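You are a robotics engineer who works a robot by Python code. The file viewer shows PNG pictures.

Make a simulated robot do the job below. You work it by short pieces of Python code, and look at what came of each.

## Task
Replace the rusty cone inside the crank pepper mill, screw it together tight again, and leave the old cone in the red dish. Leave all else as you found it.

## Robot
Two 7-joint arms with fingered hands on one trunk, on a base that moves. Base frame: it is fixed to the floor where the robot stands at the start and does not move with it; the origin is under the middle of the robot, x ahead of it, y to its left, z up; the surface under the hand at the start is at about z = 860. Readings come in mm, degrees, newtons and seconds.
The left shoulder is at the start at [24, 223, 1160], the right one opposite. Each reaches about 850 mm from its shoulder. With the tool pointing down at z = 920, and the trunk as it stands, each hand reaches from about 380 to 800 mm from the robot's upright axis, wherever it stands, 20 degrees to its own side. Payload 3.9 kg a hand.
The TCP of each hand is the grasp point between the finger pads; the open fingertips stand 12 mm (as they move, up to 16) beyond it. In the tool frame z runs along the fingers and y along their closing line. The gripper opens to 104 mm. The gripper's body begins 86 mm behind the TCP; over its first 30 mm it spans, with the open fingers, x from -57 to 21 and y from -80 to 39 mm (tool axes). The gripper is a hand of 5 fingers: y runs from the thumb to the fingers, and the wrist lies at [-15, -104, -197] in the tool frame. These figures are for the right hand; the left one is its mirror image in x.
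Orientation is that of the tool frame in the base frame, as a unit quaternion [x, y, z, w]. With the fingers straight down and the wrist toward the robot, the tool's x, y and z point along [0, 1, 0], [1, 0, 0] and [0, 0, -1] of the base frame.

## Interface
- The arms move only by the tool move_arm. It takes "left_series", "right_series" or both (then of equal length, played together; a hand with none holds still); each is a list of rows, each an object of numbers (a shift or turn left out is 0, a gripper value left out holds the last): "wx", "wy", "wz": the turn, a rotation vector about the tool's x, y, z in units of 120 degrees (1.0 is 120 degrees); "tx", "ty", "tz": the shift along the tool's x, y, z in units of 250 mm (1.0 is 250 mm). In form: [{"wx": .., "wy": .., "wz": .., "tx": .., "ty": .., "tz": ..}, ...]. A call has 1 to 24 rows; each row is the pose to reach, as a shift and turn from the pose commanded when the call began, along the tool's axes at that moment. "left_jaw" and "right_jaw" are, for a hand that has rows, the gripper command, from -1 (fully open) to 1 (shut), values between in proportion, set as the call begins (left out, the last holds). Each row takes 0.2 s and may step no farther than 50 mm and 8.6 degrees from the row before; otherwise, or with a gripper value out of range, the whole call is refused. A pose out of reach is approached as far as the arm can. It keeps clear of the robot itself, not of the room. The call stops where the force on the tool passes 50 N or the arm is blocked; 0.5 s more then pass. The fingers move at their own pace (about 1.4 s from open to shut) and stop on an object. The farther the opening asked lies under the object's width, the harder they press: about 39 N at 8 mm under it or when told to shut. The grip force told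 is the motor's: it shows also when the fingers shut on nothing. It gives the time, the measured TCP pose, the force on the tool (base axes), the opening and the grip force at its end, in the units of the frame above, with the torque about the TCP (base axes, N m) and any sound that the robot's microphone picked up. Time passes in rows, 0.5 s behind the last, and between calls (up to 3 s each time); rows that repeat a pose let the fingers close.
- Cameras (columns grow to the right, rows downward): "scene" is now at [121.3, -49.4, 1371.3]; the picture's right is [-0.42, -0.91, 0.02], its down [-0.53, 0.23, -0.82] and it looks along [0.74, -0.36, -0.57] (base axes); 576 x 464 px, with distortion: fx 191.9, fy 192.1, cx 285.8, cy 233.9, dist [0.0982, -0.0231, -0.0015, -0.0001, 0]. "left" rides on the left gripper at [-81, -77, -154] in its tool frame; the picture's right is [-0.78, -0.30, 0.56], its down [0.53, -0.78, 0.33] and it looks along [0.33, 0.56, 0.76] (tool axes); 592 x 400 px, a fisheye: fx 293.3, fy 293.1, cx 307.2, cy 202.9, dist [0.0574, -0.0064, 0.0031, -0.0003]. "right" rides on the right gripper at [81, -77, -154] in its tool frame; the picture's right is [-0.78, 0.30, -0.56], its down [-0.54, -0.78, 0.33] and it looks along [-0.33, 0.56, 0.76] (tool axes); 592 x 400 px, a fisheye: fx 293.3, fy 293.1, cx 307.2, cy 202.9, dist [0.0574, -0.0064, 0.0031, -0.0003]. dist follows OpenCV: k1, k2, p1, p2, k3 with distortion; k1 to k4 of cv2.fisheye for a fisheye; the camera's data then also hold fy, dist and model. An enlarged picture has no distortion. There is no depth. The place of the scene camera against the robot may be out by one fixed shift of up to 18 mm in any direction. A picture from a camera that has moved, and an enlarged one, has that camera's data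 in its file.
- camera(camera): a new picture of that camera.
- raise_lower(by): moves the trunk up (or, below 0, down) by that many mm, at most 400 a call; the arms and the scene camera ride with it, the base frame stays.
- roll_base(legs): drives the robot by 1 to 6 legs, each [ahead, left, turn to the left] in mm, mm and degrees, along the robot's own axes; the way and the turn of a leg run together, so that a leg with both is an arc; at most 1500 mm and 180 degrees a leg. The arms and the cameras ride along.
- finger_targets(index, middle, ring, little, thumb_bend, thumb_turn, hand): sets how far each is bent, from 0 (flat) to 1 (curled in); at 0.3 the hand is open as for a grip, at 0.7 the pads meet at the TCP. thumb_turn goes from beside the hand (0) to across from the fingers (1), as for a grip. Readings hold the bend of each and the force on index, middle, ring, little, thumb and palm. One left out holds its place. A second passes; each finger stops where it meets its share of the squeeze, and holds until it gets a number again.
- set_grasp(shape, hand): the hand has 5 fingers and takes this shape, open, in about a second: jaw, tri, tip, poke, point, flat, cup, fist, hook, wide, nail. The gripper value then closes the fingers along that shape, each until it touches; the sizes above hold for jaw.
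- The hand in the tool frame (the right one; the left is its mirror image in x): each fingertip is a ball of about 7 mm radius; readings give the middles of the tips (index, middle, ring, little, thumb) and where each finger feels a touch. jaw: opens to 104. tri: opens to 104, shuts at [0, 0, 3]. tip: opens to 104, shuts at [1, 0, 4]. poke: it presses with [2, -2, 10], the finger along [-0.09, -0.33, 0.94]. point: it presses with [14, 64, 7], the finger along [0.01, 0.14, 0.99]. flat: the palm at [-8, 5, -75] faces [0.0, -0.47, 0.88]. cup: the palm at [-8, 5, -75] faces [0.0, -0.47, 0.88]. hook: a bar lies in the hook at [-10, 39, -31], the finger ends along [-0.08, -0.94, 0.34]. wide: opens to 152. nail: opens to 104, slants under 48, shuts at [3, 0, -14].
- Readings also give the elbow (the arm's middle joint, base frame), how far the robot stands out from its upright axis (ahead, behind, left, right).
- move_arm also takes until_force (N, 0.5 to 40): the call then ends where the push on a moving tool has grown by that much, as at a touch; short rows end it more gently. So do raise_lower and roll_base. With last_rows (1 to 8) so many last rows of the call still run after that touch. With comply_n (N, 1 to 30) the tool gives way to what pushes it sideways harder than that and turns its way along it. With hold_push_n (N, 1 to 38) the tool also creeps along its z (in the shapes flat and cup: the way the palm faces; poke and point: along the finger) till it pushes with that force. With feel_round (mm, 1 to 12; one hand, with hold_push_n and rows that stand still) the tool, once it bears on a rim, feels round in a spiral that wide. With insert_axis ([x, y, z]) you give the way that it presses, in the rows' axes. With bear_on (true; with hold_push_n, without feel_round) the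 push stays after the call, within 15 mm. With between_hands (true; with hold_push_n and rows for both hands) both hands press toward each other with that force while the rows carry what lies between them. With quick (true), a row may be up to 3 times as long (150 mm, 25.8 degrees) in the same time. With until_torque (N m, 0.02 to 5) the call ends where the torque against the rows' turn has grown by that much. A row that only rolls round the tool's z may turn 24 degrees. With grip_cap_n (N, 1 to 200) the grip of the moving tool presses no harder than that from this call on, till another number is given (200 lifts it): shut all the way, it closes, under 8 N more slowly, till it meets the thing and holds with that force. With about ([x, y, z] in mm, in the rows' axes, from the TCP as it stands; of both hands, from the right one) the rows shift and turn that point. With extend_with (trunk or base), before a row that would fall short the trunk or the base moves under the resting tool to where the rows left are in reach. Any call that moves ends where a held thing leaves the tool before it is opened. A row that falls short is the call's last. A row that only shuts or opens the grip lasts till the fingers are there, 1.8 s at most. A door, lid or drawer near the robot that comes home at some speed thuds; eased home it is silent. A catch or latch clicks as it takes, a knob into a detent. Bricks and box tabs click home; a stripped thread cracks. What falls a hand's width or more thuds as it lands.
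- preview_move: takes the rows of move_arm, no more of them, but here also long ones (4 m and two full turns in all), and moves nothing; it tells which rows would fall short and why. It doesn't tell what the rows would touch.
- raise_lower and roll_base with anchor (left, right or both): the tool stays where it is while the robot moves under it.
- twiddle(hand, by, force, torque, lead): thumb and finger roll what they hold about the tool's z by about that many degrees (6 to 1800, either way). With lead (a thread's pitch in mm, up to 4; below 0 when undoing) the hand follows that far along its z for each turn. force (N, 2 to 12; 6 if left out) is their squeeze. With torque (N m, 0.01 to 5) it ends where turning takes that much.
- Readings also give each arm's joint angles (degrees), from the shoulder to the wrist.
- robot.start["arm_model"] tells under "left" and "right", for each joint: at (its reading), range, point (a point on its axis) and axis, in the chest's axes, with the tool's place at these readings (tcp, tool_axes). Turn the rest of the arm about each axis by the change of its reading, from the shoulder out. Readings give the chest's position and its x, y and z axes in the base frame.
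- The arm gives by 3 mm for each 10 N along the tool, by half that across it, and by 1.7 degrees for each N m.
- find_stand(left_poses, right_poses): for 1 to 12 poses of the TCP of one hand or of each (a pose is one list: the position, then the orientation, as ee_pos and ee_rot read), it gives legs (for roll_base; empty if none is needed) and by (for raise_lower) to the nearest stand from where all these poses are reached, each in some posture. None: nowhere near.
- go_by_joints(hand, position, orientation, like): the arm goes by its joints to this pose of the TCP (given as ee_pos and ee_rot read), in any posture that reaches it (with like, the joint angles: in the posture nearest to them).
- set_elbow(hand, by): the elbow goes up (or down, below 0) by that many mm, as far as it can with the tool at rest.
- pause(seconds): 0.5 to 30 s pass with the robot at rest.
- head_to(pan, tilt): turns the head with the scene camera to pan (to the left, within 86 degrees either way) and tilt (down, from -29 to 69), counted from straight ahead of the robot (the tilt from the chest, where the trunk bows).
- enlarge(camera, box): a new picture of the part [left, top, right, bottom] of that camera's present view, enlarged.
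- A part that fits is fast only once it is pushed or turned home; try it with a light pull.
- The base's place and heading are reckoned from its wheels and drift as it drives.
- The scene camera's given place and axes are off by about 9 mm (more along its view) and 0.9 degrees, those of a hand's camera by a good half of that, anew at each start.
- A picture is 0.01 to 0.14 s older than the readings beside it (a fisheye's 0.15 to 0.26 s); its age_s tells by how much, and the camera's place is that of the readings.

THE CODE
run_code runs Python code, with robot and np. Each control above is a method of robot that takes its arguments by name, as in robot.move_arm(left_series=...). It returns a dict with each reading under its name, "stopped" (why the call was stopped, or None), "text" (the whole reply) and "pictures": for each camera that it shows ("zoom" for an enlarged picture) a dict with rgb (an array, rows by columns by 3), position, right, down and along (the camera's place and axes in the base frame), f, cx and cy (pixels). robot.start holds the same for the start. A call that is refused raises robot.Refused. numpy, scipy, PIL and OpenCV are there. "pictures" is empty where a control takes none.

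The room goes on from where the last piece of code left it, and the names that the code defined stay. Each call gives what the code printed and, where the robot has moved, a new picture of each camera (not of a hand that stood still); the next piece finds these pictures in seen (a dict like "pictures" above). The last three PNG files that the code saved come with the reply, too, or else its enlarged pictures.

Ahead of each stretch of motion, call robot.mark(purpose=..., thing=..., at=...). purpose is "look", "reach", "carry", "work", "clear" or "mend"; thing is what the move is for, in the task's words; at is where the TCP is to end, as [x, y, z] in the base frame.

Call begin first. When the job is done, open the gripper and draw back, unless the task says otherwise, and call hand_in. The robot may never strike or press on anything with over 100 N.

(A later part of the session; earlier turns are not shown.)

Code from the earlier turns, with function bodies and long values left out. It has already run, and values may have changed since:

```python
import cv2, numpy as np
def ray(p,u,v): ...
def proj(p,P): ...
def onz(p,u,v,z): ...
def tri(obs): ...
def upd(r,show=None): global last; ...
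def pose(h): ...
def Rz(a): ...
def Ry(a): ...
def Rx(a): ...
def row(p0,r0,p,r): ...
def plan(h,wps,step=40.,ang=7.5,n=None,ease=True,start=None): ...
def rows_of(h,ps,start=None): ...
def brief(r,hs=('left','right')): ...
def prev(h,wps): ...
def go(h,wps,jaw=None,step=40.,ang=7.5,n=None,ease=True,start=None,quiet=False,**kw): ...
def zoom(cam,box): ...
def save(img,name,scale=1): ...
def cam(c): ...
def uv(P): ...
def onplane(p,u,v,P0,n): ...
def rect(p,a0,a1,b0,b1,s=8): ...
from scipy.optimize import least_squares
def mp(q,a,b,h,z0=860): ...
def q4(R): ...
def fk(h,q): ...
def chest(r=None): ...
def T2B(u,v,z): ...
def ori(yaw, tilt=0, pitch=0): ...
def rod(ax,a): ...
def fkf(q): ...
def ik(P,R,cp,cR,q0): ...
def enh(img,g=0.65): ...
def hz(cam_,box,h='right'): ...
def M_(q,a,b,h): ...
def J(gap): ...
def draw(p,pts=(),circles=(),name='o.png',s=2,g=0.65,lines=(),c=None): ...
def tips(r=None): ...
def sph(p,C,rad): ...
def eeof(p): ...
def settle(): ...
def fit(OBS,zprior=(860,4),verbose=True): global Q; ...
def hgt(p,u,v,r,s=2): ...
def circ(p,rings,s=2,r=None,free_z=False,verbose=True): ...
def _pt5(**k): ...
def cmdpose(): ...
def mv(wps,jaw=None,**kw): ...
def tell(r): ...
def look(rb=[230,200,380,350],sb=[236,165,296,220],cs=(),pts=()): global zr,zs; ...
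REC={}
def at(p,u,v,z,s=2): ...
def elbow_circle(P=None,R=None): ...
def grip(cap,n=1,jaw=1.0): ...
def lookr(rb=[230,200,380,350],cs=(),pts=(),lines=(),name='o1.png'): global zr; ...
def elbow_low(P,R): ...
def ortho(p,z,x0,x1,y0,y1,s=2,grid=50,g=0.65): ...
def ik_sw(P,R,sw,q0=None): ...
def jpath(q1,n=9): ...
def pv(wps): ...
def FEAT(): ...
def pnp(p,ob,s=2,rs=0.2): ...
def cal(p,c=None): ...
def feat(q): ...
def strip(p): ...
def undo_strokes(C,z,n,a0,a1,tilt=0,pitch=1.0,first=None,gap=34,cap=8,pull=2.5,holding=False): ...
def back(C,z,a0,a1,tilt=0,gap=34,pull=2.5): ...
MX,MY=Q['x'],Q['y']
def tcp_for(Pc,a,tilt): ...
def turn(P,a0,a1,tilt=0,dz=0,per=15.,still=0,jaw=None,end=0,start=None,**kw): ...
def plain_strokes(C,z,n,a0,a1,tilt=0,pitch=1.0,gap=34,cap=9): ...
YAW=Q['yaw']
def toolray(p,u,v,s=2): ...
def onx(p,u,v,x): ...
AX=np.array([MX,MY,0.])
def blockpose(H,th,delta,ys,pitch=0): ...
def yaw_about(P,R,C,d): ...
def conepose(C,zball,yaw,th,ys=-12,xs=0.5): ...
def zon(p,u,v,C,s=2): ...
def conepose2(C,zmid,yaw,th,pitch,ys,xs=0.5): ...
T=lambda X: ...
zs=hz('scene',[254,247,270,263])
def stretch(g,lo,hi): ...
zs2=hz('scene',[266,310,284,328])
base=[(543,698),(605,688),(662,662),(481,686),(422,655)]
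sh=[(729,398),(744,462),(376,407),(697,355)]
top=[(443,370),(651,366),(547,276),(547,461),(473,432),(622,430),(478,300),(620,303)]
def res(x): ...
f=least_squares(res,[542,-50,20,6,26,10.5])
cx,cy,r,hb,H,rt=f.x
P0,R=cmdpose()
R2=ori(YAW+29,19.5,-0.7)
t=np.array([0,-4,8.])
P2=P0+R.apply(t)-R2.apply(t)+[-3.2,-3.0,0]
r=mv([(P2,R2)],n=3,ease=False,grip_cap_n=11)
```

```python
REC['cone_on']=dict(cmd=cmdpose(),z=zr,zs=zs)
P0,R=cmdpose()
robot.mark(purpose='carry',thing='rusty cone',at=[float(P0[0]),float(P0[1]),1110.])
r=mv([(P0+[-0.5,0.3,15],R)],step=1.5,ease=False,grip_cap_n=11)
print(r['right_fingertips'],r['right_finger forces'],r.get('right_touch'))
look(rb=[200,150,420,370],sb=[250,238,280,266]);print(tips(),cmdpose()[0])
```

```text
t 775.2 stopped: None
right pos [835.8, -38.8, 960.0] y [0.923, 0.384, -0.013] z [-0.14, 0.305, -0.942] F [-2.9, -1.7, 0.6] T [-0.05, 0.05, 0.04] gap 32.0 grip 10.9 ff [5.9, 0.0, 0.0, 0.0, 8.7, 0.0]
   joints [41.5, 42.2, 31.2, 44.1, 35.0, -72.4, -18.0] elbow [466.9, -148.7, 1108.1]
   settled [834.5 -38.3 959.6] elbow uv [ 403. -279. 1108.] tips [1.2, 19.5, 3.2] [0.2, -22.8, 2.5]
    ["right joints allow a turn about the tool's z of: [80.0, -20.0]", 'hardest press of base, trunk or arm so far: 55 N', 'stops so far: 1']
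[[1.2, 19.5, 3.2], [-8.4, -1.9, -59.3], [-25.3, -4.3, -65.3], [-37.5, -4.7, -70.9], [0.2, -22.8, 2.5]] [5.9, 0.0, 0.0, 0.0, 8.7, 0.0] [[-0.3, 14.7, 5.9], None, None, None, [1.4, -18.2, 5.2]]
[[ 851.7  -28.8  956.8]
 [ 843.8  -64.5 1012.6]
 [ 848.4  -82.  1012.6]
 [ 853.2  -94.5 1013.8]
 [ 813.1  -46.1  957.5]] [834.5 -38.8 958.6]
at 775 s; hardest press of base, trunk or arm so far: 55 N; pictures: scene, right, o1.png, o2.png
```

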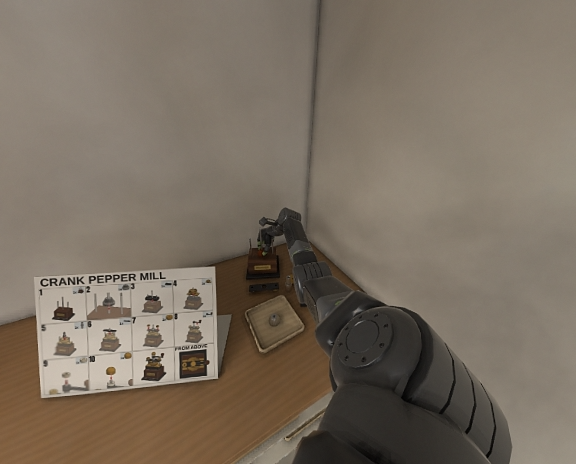

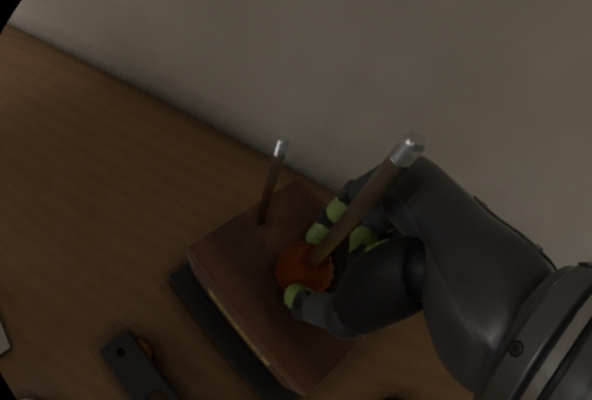

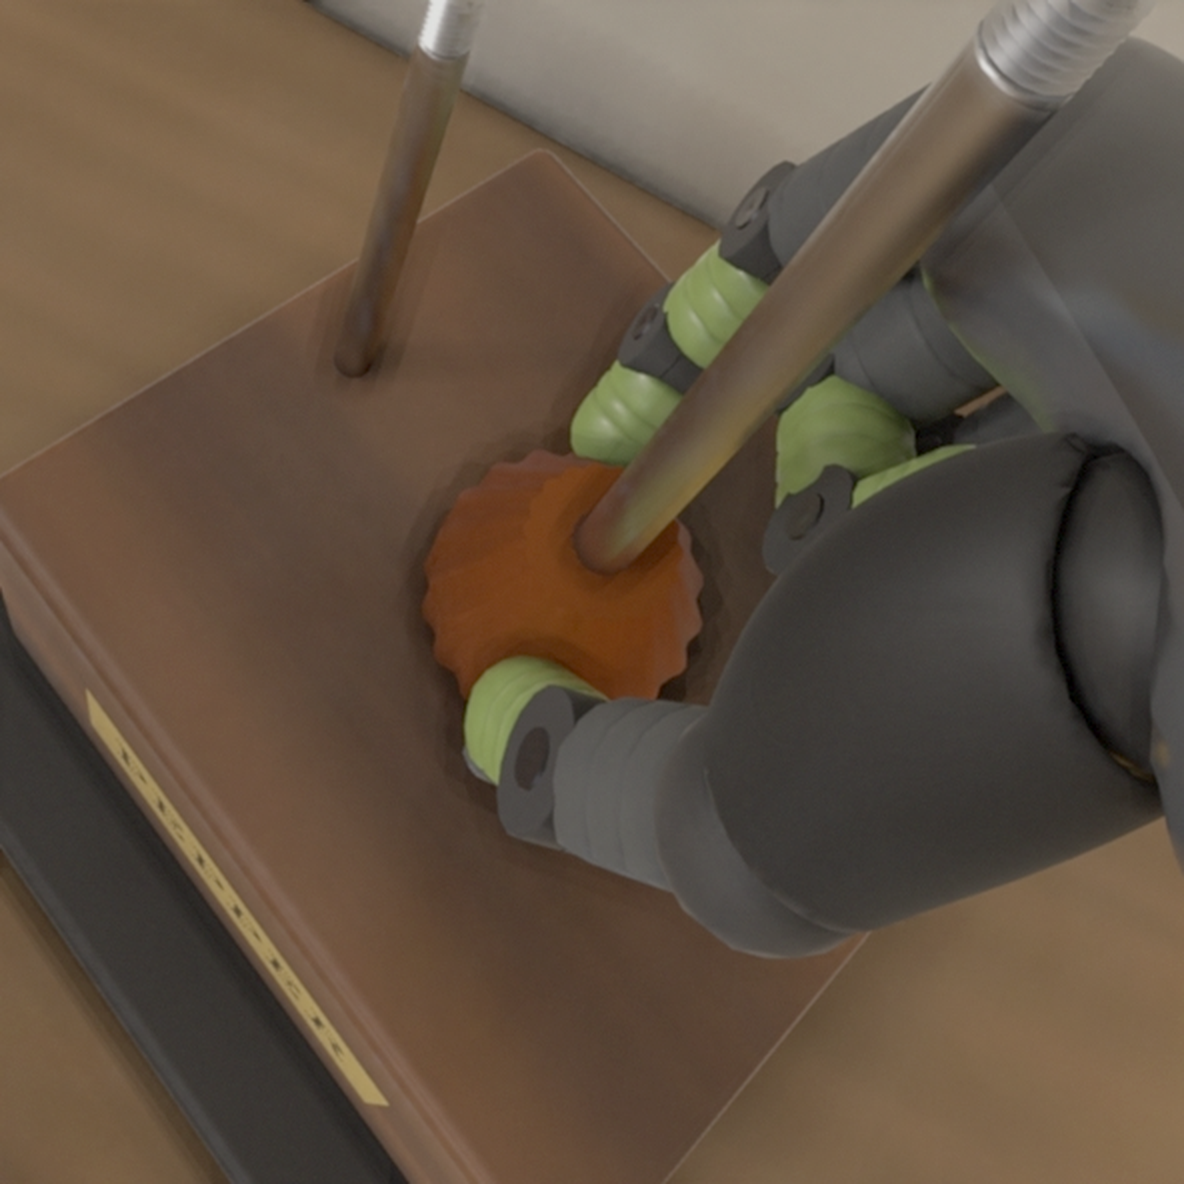

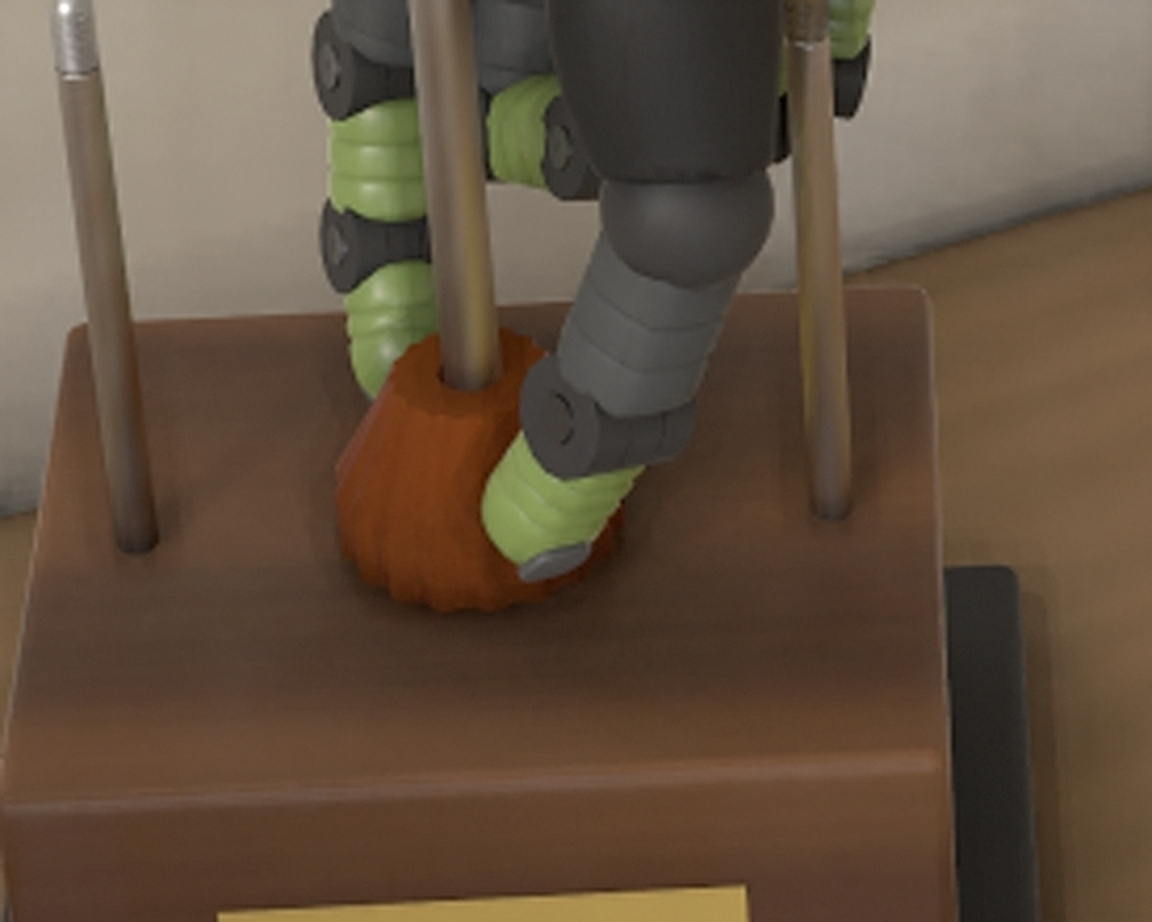

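```python
P0,R=cmdpose()
robot.mark(purpose='mend',thing='rusty cone',at=[float(P0[0]),float(P0[1]),985.])
r=mv([(P0+[0,0,1],R),(np.array([P0[0],P0[1],985.]),R)],jaw=J(60),n=4,grip_cap_n=11)
r=tell(robot.set_grasp(shape='nail',hand='right'));print(r['right_fingertips'],r['right_bend'])
r=grip(11,n=1,jaw=J(44));print(r['right_bend'])
look(rb=[200,150,420,370],sb=[245,222,290,266]);print(tips(),cmdpose()[0])
```

```text
t 776.5 stopped: None
right pos [836.3, -38.4, 984.1] y [0.925, 0.379, -0.012] z [-0.136, 0.303, -0.943] F [0.3, -0.9, 0.4] T [0.0, -0.02, -0.01] gap 57.4 grip 0.0 ff [0.0, 0.1, 0.0, 0.0, 0.0, 0.0]
   joints [42.6, 42.9, 30.5, 47.1, 34.5, -75.6, -15.8] elbow [469.5, -150.2, 1112.9]
   settled [836.4 -38.5 983.7] elbow uv [ 405. -281. 1113.] tips [0.2, 35.9, 4.2] [0.1, -38.3, 3.2]
    ["right joints allow a turn about the tool's z of: [80.0, -20.0]", 'hardest press of base, trunk or arm so far: 55 N', 'stops so far: 1']
t 777.4 stopped: None
right pos [836.1, -38.3, 984.1] y [0.925, 0.379, -0.012] z [-0.136, 0.303, -0.943] F [-0.2, 0.1, 0.4] T [0.0, -0.01, 0.03] gap 95.6 grip 0.0 ff [0.0, 0.1, 0.1, 0.0, 0.0, 0.0]
   joints [42.5, 42.9, 30.6, 47.1, 34.5, -75.5, -15.8] elbow [468.5, -148.9, 1114.1]
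   settled [836.2 -38.4 983.6] tips [1.2, 53.7, 3.5] [0.4, -58.8, 2.7]
    ['hardest press of base, trunk or arm so far: 55 N', 'stops so far: 1']
[[1.2, 53.7, 3.5], [-7.6, -4.1, -47.9], [-25.0, -7.0, -55.2], [-36.0, -8.1, -62.1], [0.4, -58.8, 2.7]] [0.32, 0.93, 0.95, 0.96, 0.33, 0.97]
t 779.5 stopped: None
right pos [836.1, -38.3, 984.1] y [0.925, 0.379, -0.012] z [-0.136, 0.303, -0.943] F [-0.1, -0.5, 0.2] T [0.01, 0.01, -0.01] gap 44.0 grip 0.0 ff [0.1, 0.0, 0.0, 0.0, 0.1, 0.0]
   joints [42.5, 42.9, 30.6, 47.1, 34.5, -75.5, -15.8] elbow [468.5, -148.9, 1114.1]
   settled [836.3 -38.4 983.6] tips [1.5, 28.7, -14.5] [1.0, -30.3, -15.5]
    ["right joints allow a turn about the tool's z of: [80.0, -20.0]", 'hardest press of base, trunk or arm so far: 55 N', 'stops so far: 1']
    touch None tips [[1.5, 28.7, -14.5], [-9.1, -3.4, -46.7], [-26.2, -7.3, -55.8], [-36.0, -8.1, -62.1], [1.0, -30.3, -15.5]]
[0.62, 0.93, 0.95, 0.96, 0.41, 1.0]
[[ 864.3  -30.6  997.5]
 [ 842.7  -61.9 1024.6]
 [ 846.4  -81.1 1027.5]
 [ 850.   -91.9 1030.1]
 [ 810.   -53.8  998.8]] [834.8 -38.9 984.9]
at 780 s; hardest press of base, trunk or arm so far: 55 N; pictures: scene, right, o1.png, o2.png
```

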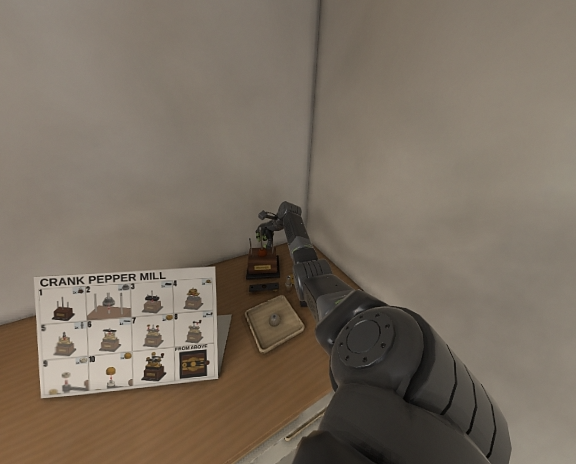

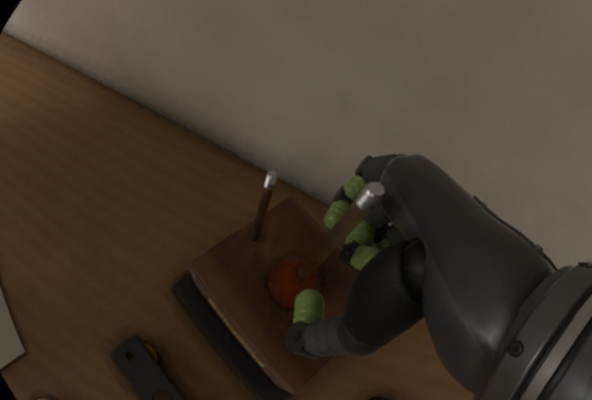

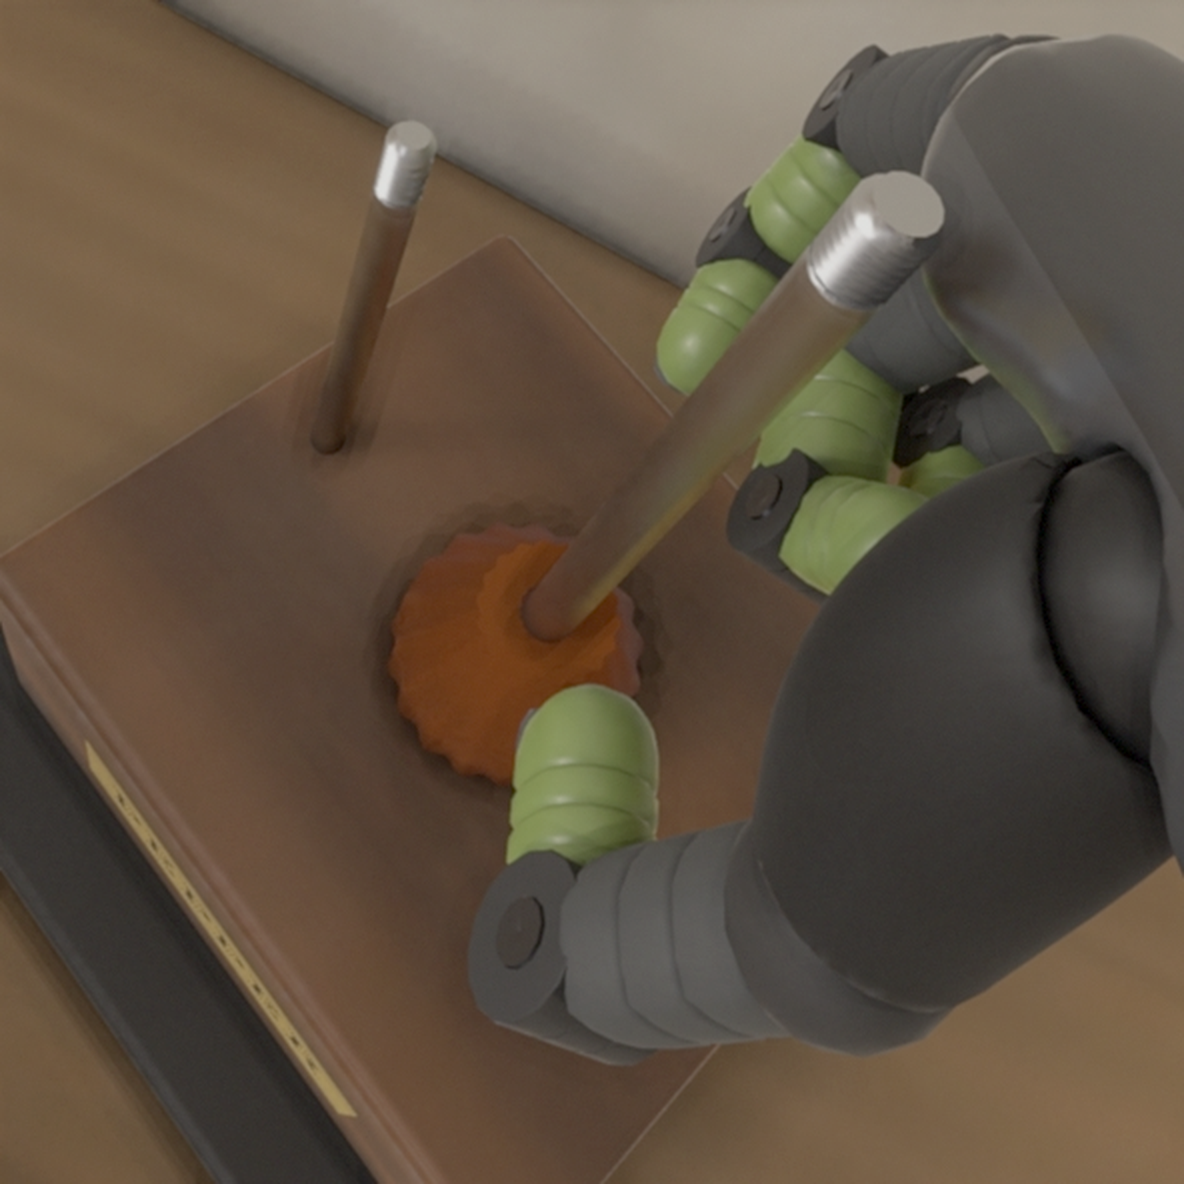

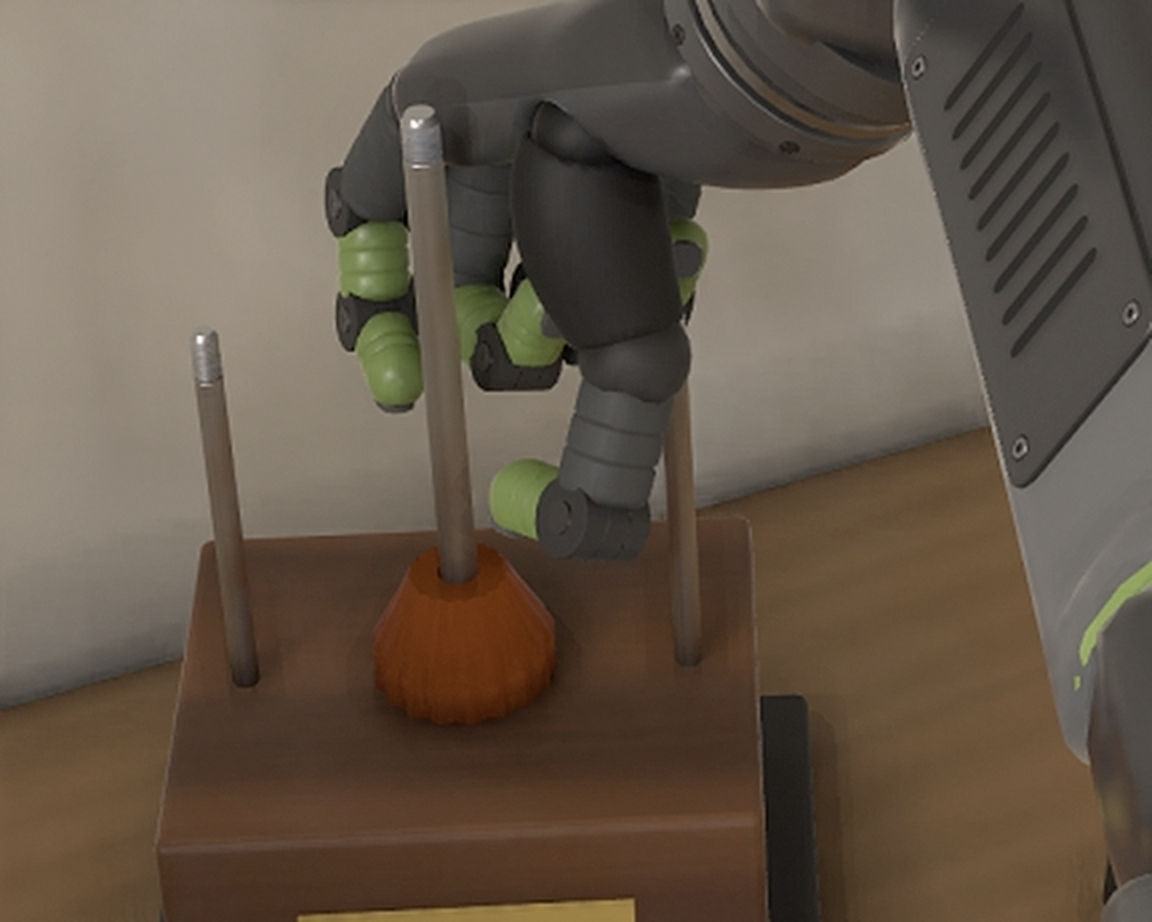

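```python
zs_nail=zs;zr_nail=zr;cmd_nail=cmdpose()
def sray(p,P,R,u,v,s=2):
    q=cal(p);a=onz(q,(u+.5)/s-.5,(v+.5)/s-.5,q['position'][2]-100);d=a-q['position'];d/=np.linalg.norm(d)
    return R.inv().apply(q['position']-P),R.inv().apply(d)
def at_y(o,d,y): return np.round(o+d*(y-o[1])/d[1],1)
V_=[('block_pre',REC['block_pre']['zs'],REC['block_pre']['cmd'],{'notch':(616,346),'heel1':(640,356),'heel2':(670,360),'metaL':(539,345),'metaR':(613,365),'mcpL':(546,425),'mcpR':(600,425)}),
    ('cone_pre',REC['cone_pre']['zs'],REC['cone_pre']['cmd'],{'notch':(643,388),'heel1':(665,396),'heel2':(710,401),'metaL':(558,410),'metaR':(643,420)}),
    ('nail',zs_nail,cmd_nail,{'notch':(660,177),'heel1':(700,186),'heel2':(760,188),'heel3':(820,180),'metaL':(512,200),'metaR':(671,270),'metaR2':(663,210)})]
for nm,p,(P,R),D in V_:
    print(nm)
    for k,(u,v) in D.items():
        o,d=sray(p,P,R,u,v);print('  ',k,[at_y(o,d,y).tolist() for y in (-60,-45,-30,-10)])
print([round(-75+0.534*(y-5),1) for y in (-60,-45,-30,-10)])
for nm,tipx,dip,tip in [('nail idx',1.5,(722,228),(700,350))]:
    D=onx(zr,*dip,tipx+8.5);T_=onx(zr,*tip,tipx);print(nm,D,T_,np.degrees(np.arctan2(D[1]-28.7,-14.5-D[2])))
D=onx(zr,520,932,11);print('thumb IP',D,np.degrees(np.arctan2(-30.3-D[1],-15.5-D[2])),np.hypot(-30.3-D[1],-15.5-D[2]))
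```

```text
block_pre
   notch [[0.7, -60.0, -102.9], [-1.8, -45.0, -93.7], [-4.4, -30.0, -84.5], [-7.8, -10.0, -72.3]]
   heel1 [[-9.1, -60.0, -101.1], [-11.8, -45.0, -91.9], [-14.6, -30.0, -82.7], [-18.4, -10.0, -70.4]]
   heel2 [[-20.3, -60.0, -102.5], [-23.3, -45.0, -93.3], [-26.4, -30.0, -84.1], [-30.4, -10.0, -71.9]]
   metaL [[28.1, -60.0, -95.4], [26.2, -45.0, -86.1], [24.2, -30.0, -76.7], [21.6, -10.0, -64.3]]
   metaR [[-0.5, -60.0, -94.5], [-3.1, -45.0, -85.1], [-5.7, -30.0, -75.8], [-9.2, -10.0, -63.3]]
   mcpL [[16.3, -60.0, -61.4], [14.1, -45.0, -51.3], [11.9, -30.0, -41.2], [8.9, -10.0, -27.7]]
   mcpR [[-3.3, -60.0, -67.0], [-5.9, -45.0, -57.0], [-8.6, -30.0, -47.1], [-12.1, -10.0, -33.7]]
cone_pre
   notch [[11.3, -60.0, -103.3], [2.7, -45.0, -95.6], [-6.0, -30.0, -88.0], [-17.5, -10.0, -77.7]]
   heel1 [[2.2, -60.0, -100.8], [-6.6, -45.0, -93.1], [-15.5, -30.0, -85.3], [-27.3, -10.0, -75.0]]
   heel2 [[-15.4, -60.0, -100.0], [-24.6, -45.0, -92.2], [-33.9, -30.0, -84.5], [-46.3, -10.0, -74.1]]
   metaL [[39.8, -60.0, -93.2], [31.8, -45.0, -85.3], [23.9, -30.0, -77.3], [13.3, -10.0, -66.8]]
   metaR [[7.7, -60.0, -91.2], [-1.0, -45.0, -83.2], [-9.7, -30.0, -75.3], [-21.4, -10.0, -64.7]]
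nail
   notch [[12.6, -60.0, -101.5], [1.9, -45.0, -94.9], [-8.9, -30.0, -88.4], [-23.2, -10.0, -79.6]]
   heel1 [[2.9, -60.0, -99.8], [-8.1, -45.0, -93.2], [-19.1, -30.0, -86.6], [-33.8, -10.0, -77.8]]
   heel2 [[-11.2, -60.0, -99.7], [-22.6, -45.0, -93.1], [-33.9, -30.0, -86.5], [-49.1, -10.0, -77.7]]
   heel3 [[-25.0, -60.0, -101.7], [-36.7, -45.0, -95.2], [-48.4, -30.0, -88.6], [-64.0, -10.0, -79.9]]
   metaL [[44.2, -60.0, -96.0], [34.2, -45.0, -89.3], [24.3, -30.0, -82.6], [11.0, -10.0, -73.7]]
   metaR [[4.4, -60.0, -81.8], [-6.6, -45.0, -74.7], [-17.6, -30.0, -67.7], [-32.2, -10.0, -58.3]]
   metaR2 [[9.9, -60.0, -94.5], [-0.9, -45.0, -87.8], [-11.7, -30.0, -81.1], [-26.1, -10.0, -72.1]]
[-109.7, -101.7, -93.7, -83.0]
nail idx [ 10.   41.2 -24.6] [  1.5  29.3 -14.2] 51.122725102546916
thumb IP [ 11.  -53.3 -29.7] 58.2391959052168 27.02818029522118
at 780 s; hardest press of base, trunk or arm so far: 55 N; pictures: scene
```

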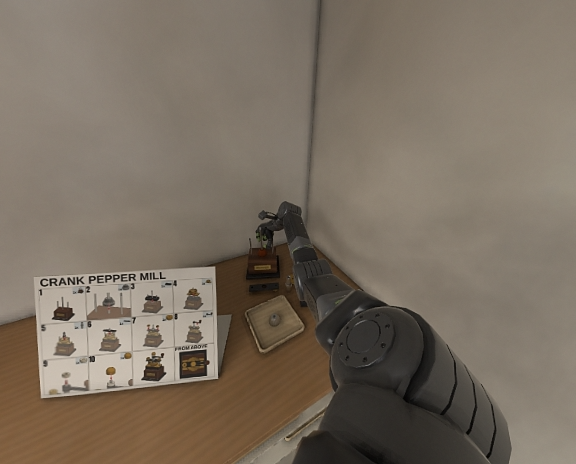

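```python
r=tell(robot.set_grasp(shape='tip',hand='right'))
PC,RC=conepose2(AX,949.5,YAW+29,19.5,-0.5,-3.5,xs=1.2);print(PC)
robot.mark(purpose='mend',thing='rusty cone',at=list(map(float,PC)))
r=mv([(PC+[0,0,14],RC)],jaw=J(52),n=5,grip_cap_n=14)
r=mv([(PC+[0,0,-13],RC)],step=2.5,ease=False,grip_cap_n=14)
print(r['right_fingertips'],r['right_finger forces'],r.get('right_touch'))
look(rb=[200,150,420,370],sb=[250,238,280,266]);print(tips(),cmdpose()[0])
```

```text
t 780.4 stopped: None
right pos [836.1, -38.3, 984.1] y [0.925, 0.379, -0.012] z [-0.136, 0.303, -0.943] F [0.7, -0.2, -0.8] T [0.0, 0.03, 0.0] gap 98.1 grip 0.0 ff [0.0, 0.0, 0.0, 0.0, 0.1, 0.0]
   joints [42.5, 42.9, 30.6, 47.1, 34.5, -75.5, -15.8] elbow [468.5, -148.9, 1114.1]
   settled [836.3 -38.3 983.6] tips [0.1, 58.6, 2.6] [2.6, -59.7, 1.6]
    ['hardest press of base, trunk or arm so far: 55 N', 'stops so far: 1']
[835.5 -38.7 952.3]
t 782.0 stopped: None
right pos [835.5, -37.6, 965.6] y [0.925, 0.38, -0.009] z [-0.136, 0.307, -0.942] F [-0.5, -0.2, 0.0] T [-0.04, 0.0, -0.02] gap 50.2 grip 0.0 ff [0.0, 0.1, 0.0, 0.0, 0.0, 0.0]
   joints [41.6, 42.3, 31.0, 45.4, 34.9, -73.2, -17.1] elbow [467.8, -147.2, 1107.3]
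   settled [835.8 -37.6 966.6] elbow uv [ 404. -278. 1107.] tips [-0.7, 30.4, 3.9] [0.5, -33.2, 3.0]
    ["right joints allow a turn about the tool's z of: [80.0, -20.0]", 'hardest press of base, trunk or arm so far: 55 N', 'stops so far: 1']
t 784.7 stopped: None
right pos [835.7, -39.2, 951.8] y [0.925, 0.379, -0.002] z [-0.129, 0.31, -0.942] F [-1.1, -1.3, 18.1] T [-0.17, 0.4, 0.08] gap 52.2 grip 0.1 ff [3.6, 0.0, 0.1, 0.0, 15.1, 0.0]
   joints [42.3, 42.6, 31.0, 40.9, 35.6, -70.0, -19.8] elbow [468.8, -148.1, 1112.9]
   settled [836.3 -38.5 952.4] elbow uv [ 405. -279. 1113.] tips [-0.9, 31.9, 4.2] [0.8, -34.1, 3.1]
    ["right joints allow a turn about the tool's z of: [80.0, -20.0]", 'hardest press of base, trunk or arm so far: 55 N', 'stops so far: 1']
[[-0.9, 31.9, 4.2], [-7.4, -4.3, -46.9], [-25.6, -6.4, -55.2], [-37.3, -9.0, -61.6], [0.8, -34.1, 3.1]] [3.6, 0.0, 0.1, 0.0, 15.1, 0.0] [[-5.0, 34.2, 11.2], None, None, None, [-3.7, -38.4, 11.4]]
[[865.5 -25.8 948.2]
 [841.  -61.3 994.1]
 [846.7 -80.5 995.7]
 [849.3 -93.7 997.8]
 [804.1 -49.9 949.8]] [834.8 -38.6 939.3]
at 785 s; hardest press of base, trunk or arm so far: 55 N; pictures: scene, right, o1.png, o2.png
```

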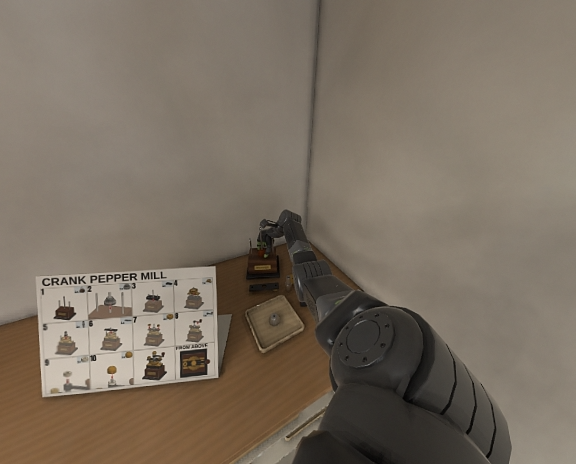

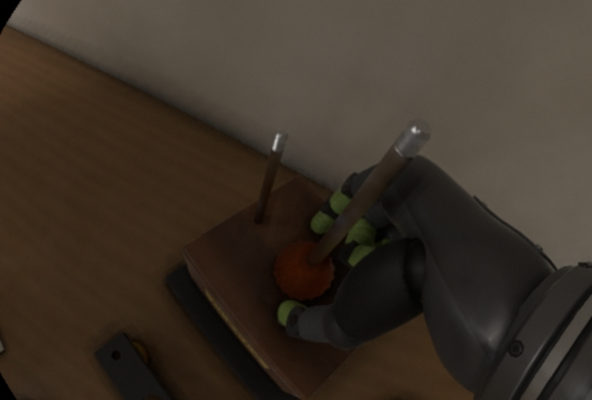

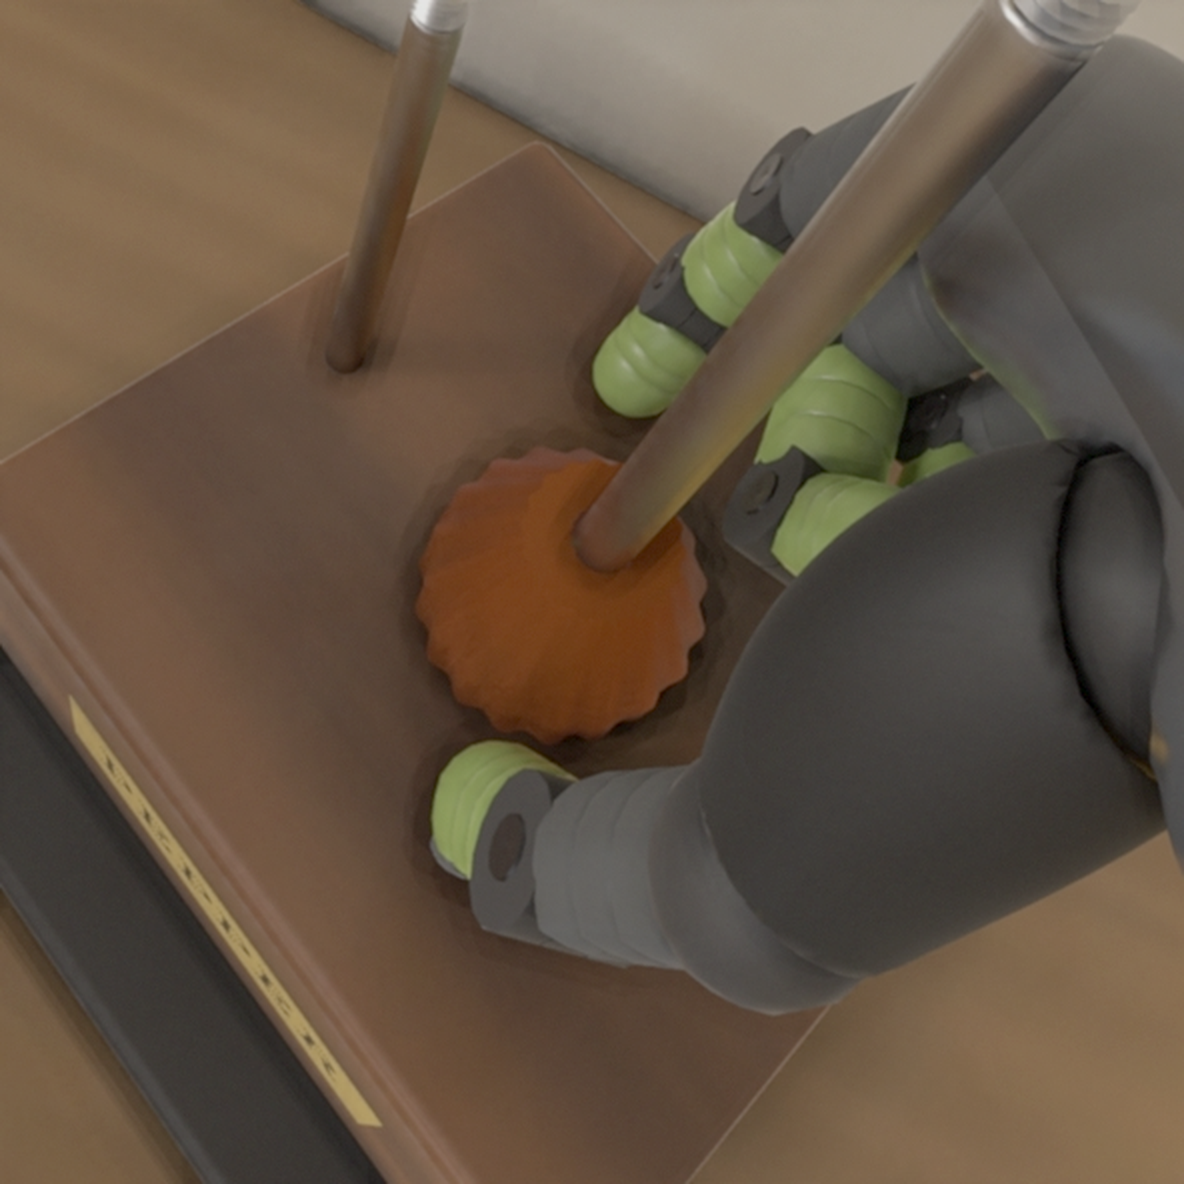

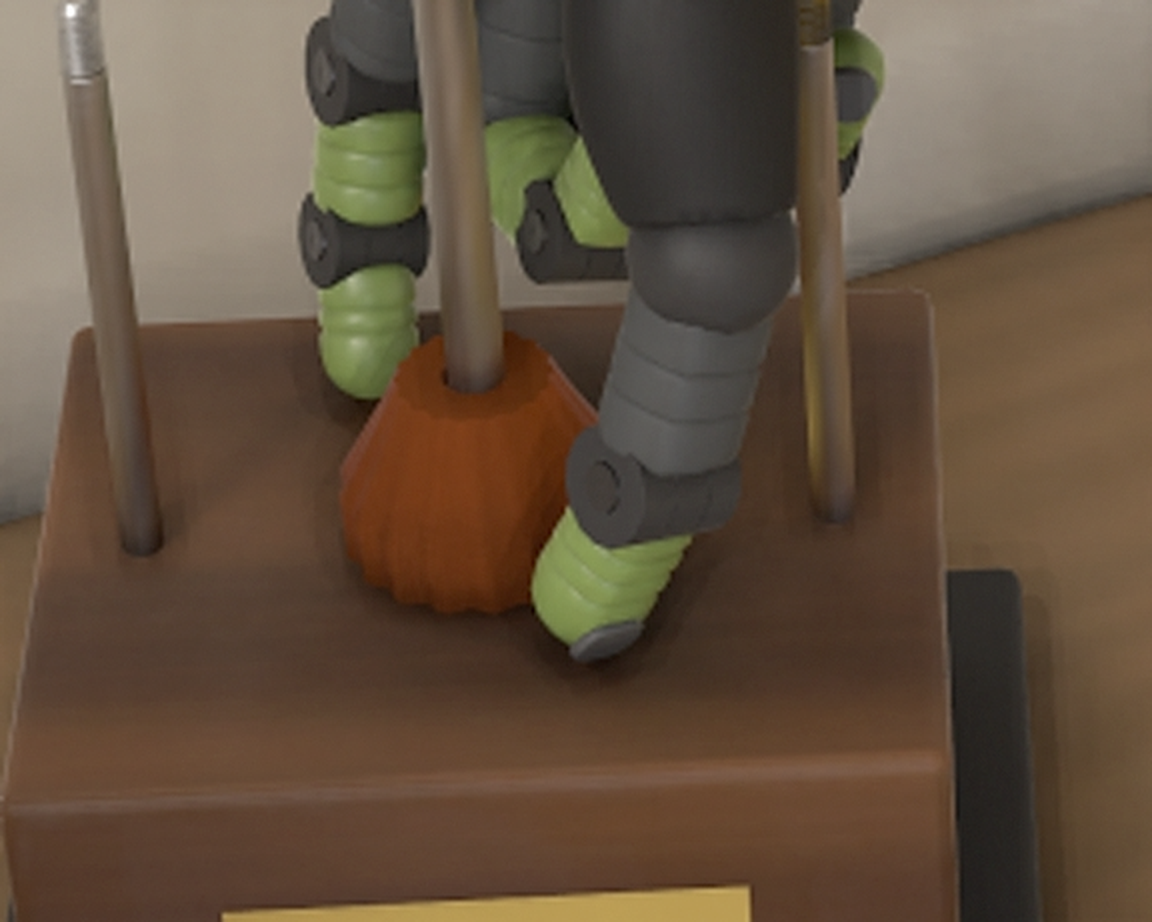

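```python
def stepmove(d,R=None,cap=14,n=2,jaw=None,dP=None):
    global CP,CR_
    P2=CP+np.array(d,float);R2=R or CR_
    rows=rows_of('right',[(P2,R2)]*n,(CP,CR_));a=dict(right_series=rows,grip_cap_n=cap)
    if jaw is not None:a['right_jaw']=jaw
    r=upd(robot.move_arm(**a));CP,CR_=P2,R2
    F=np.array(r['right_ft_force']);t=r['right_fingertips'];c=r.get('right_touch') or [None]*5
    dd=lambda i:None if c[i] is None else np.round(CR_.apply(np.array(c[i])-t[i]),1)[2]
    print('cz',round(CP[2],1),'z',r['right_ee_pos'][2],'F',F,'T',r['right_wrist_torque'],'ff',r['right_finger forces'][0],r['right_finger forces'][4],'gap',r['right_finger_gap'],'tips',t[0],t[4],'dn',dd(0),dd(4),(r['stopped'] or '')[:50])
    return r,F
CP,CR_=cmdpose()
R2=ori(YAW+29,19.5,-1.1);t=np.array([0,-2,8.]);d=CR_.apply(t)-R2.apply(t)+[0,0,2]
r,F=stepmove(d,R2,jaw=1.0,n=5)
r,F=stepmove([*np.clip(0.5*F[:2],-2,2),0],n=3)
for dz in (4,3,2,1.2,1,1,1,1):
    r,F=stepmove([*np.clip(0.45*F[:2],-1.5,1.5),dz],n=2)
    if r['stopped']:break
look(rb=[200,150,420,370],sb=[250,238,280,266])
```

```text
cz 941.2 z 949.6 F [-1.2 -1.4 14.4] T [-0.14, 0.48, 0.04] ff 5.0 13.7 gap 42.1 tips [1.3, 19.6, 3.0] [2.4, -31.0, 3.6] dn -0.2 -8.1 
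cz 941.2 z 949.7 F [ 0.1 -1.1 14.2] T [-0.05, 0.18, -0.03] ff 15.8 17.9 gap 35.9 tips [1.0, 18.9, 3.5] [3.2, -28.2, 2.3] dn -2.2 -5.8 
cz 945.2 z 949.9 F [ 0.1 -1.5  9.8] T [-0.02, -0.01, -0.01] ff 18.1 14.4 gap 34.7 tips [1.0, 18.9, 3.5] [2.4, -27.7, 2.7] dn -1.9 -2.7 
cz 948.2 z 949.9 F [-1.2 -0.6  6.6] T [0.05, 0.01, 0.04] ff 16.3 13.5 gap 34.7 tips [1.0, 18.9, 3.5] [2.4, -27.7, 2.7] dn -1.9 -1.5 
cz 950.2 z 951.0 F [ 0.  -1.1  3.6] T [-0.01, 0.02, 0.03] ff 13.8 12.3 gap 34.4 tips [1.3, 20.0, 3.5] [2.4, -27.7, 2.7] dn -0.5 -1.3 
cz 951.4 z 951.7 F [1.6 0.3 2.6] T [0.02, -0.04, 0.0] ff 13.5 10.7 gap 33.1 tips [1.0, 20.6, 4.6] [1.5, -27.3, 3.2] dn -0.6 -0.5 
cz 952.4 z 952.0 F [-0.4  0.   0.9] T [0.0, 0.0, -0.01] ff 5.7 5.7 gap 33.1 tips [1.0, 20.6, 4.6] [2.0, -28.4, 3.2] dn 0.0 -1.7 
cz 953.4 z 952.1 F [ 0.8  0.9 -0.3] T [-0.02, 0.04, 0.0] ff 5.2 4.4 gap 33.7 tips [-0.1, 21.0, 3.1] [2.0, -28.4, 3.2] dn -0.3 -2.4 
cz 954.4 z 954.6 F [ 0.6 -1.2 -1.7] T [0.0, -0.02, 0.0] ff 5.1 4.3 gap 34.2 tips [-0.1, 21.0, 3.1] [1.5, -27.4, 3.7] dn -1.2 -1.3 
cz 955.4 z 956.0 F [1.1 2.1 1.1] T [0.01, 0.0, 0.04] ff 5.5 4.0 gap 32.7 tips [0.1, 18.8, 3.2] [1.9, -25.5, 1.8] dn -2.0 -3.9
at 793 s; hardest press of base, trunk or arm so far: 55 N; pictures: scene, right, o1.png, o2.png
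```

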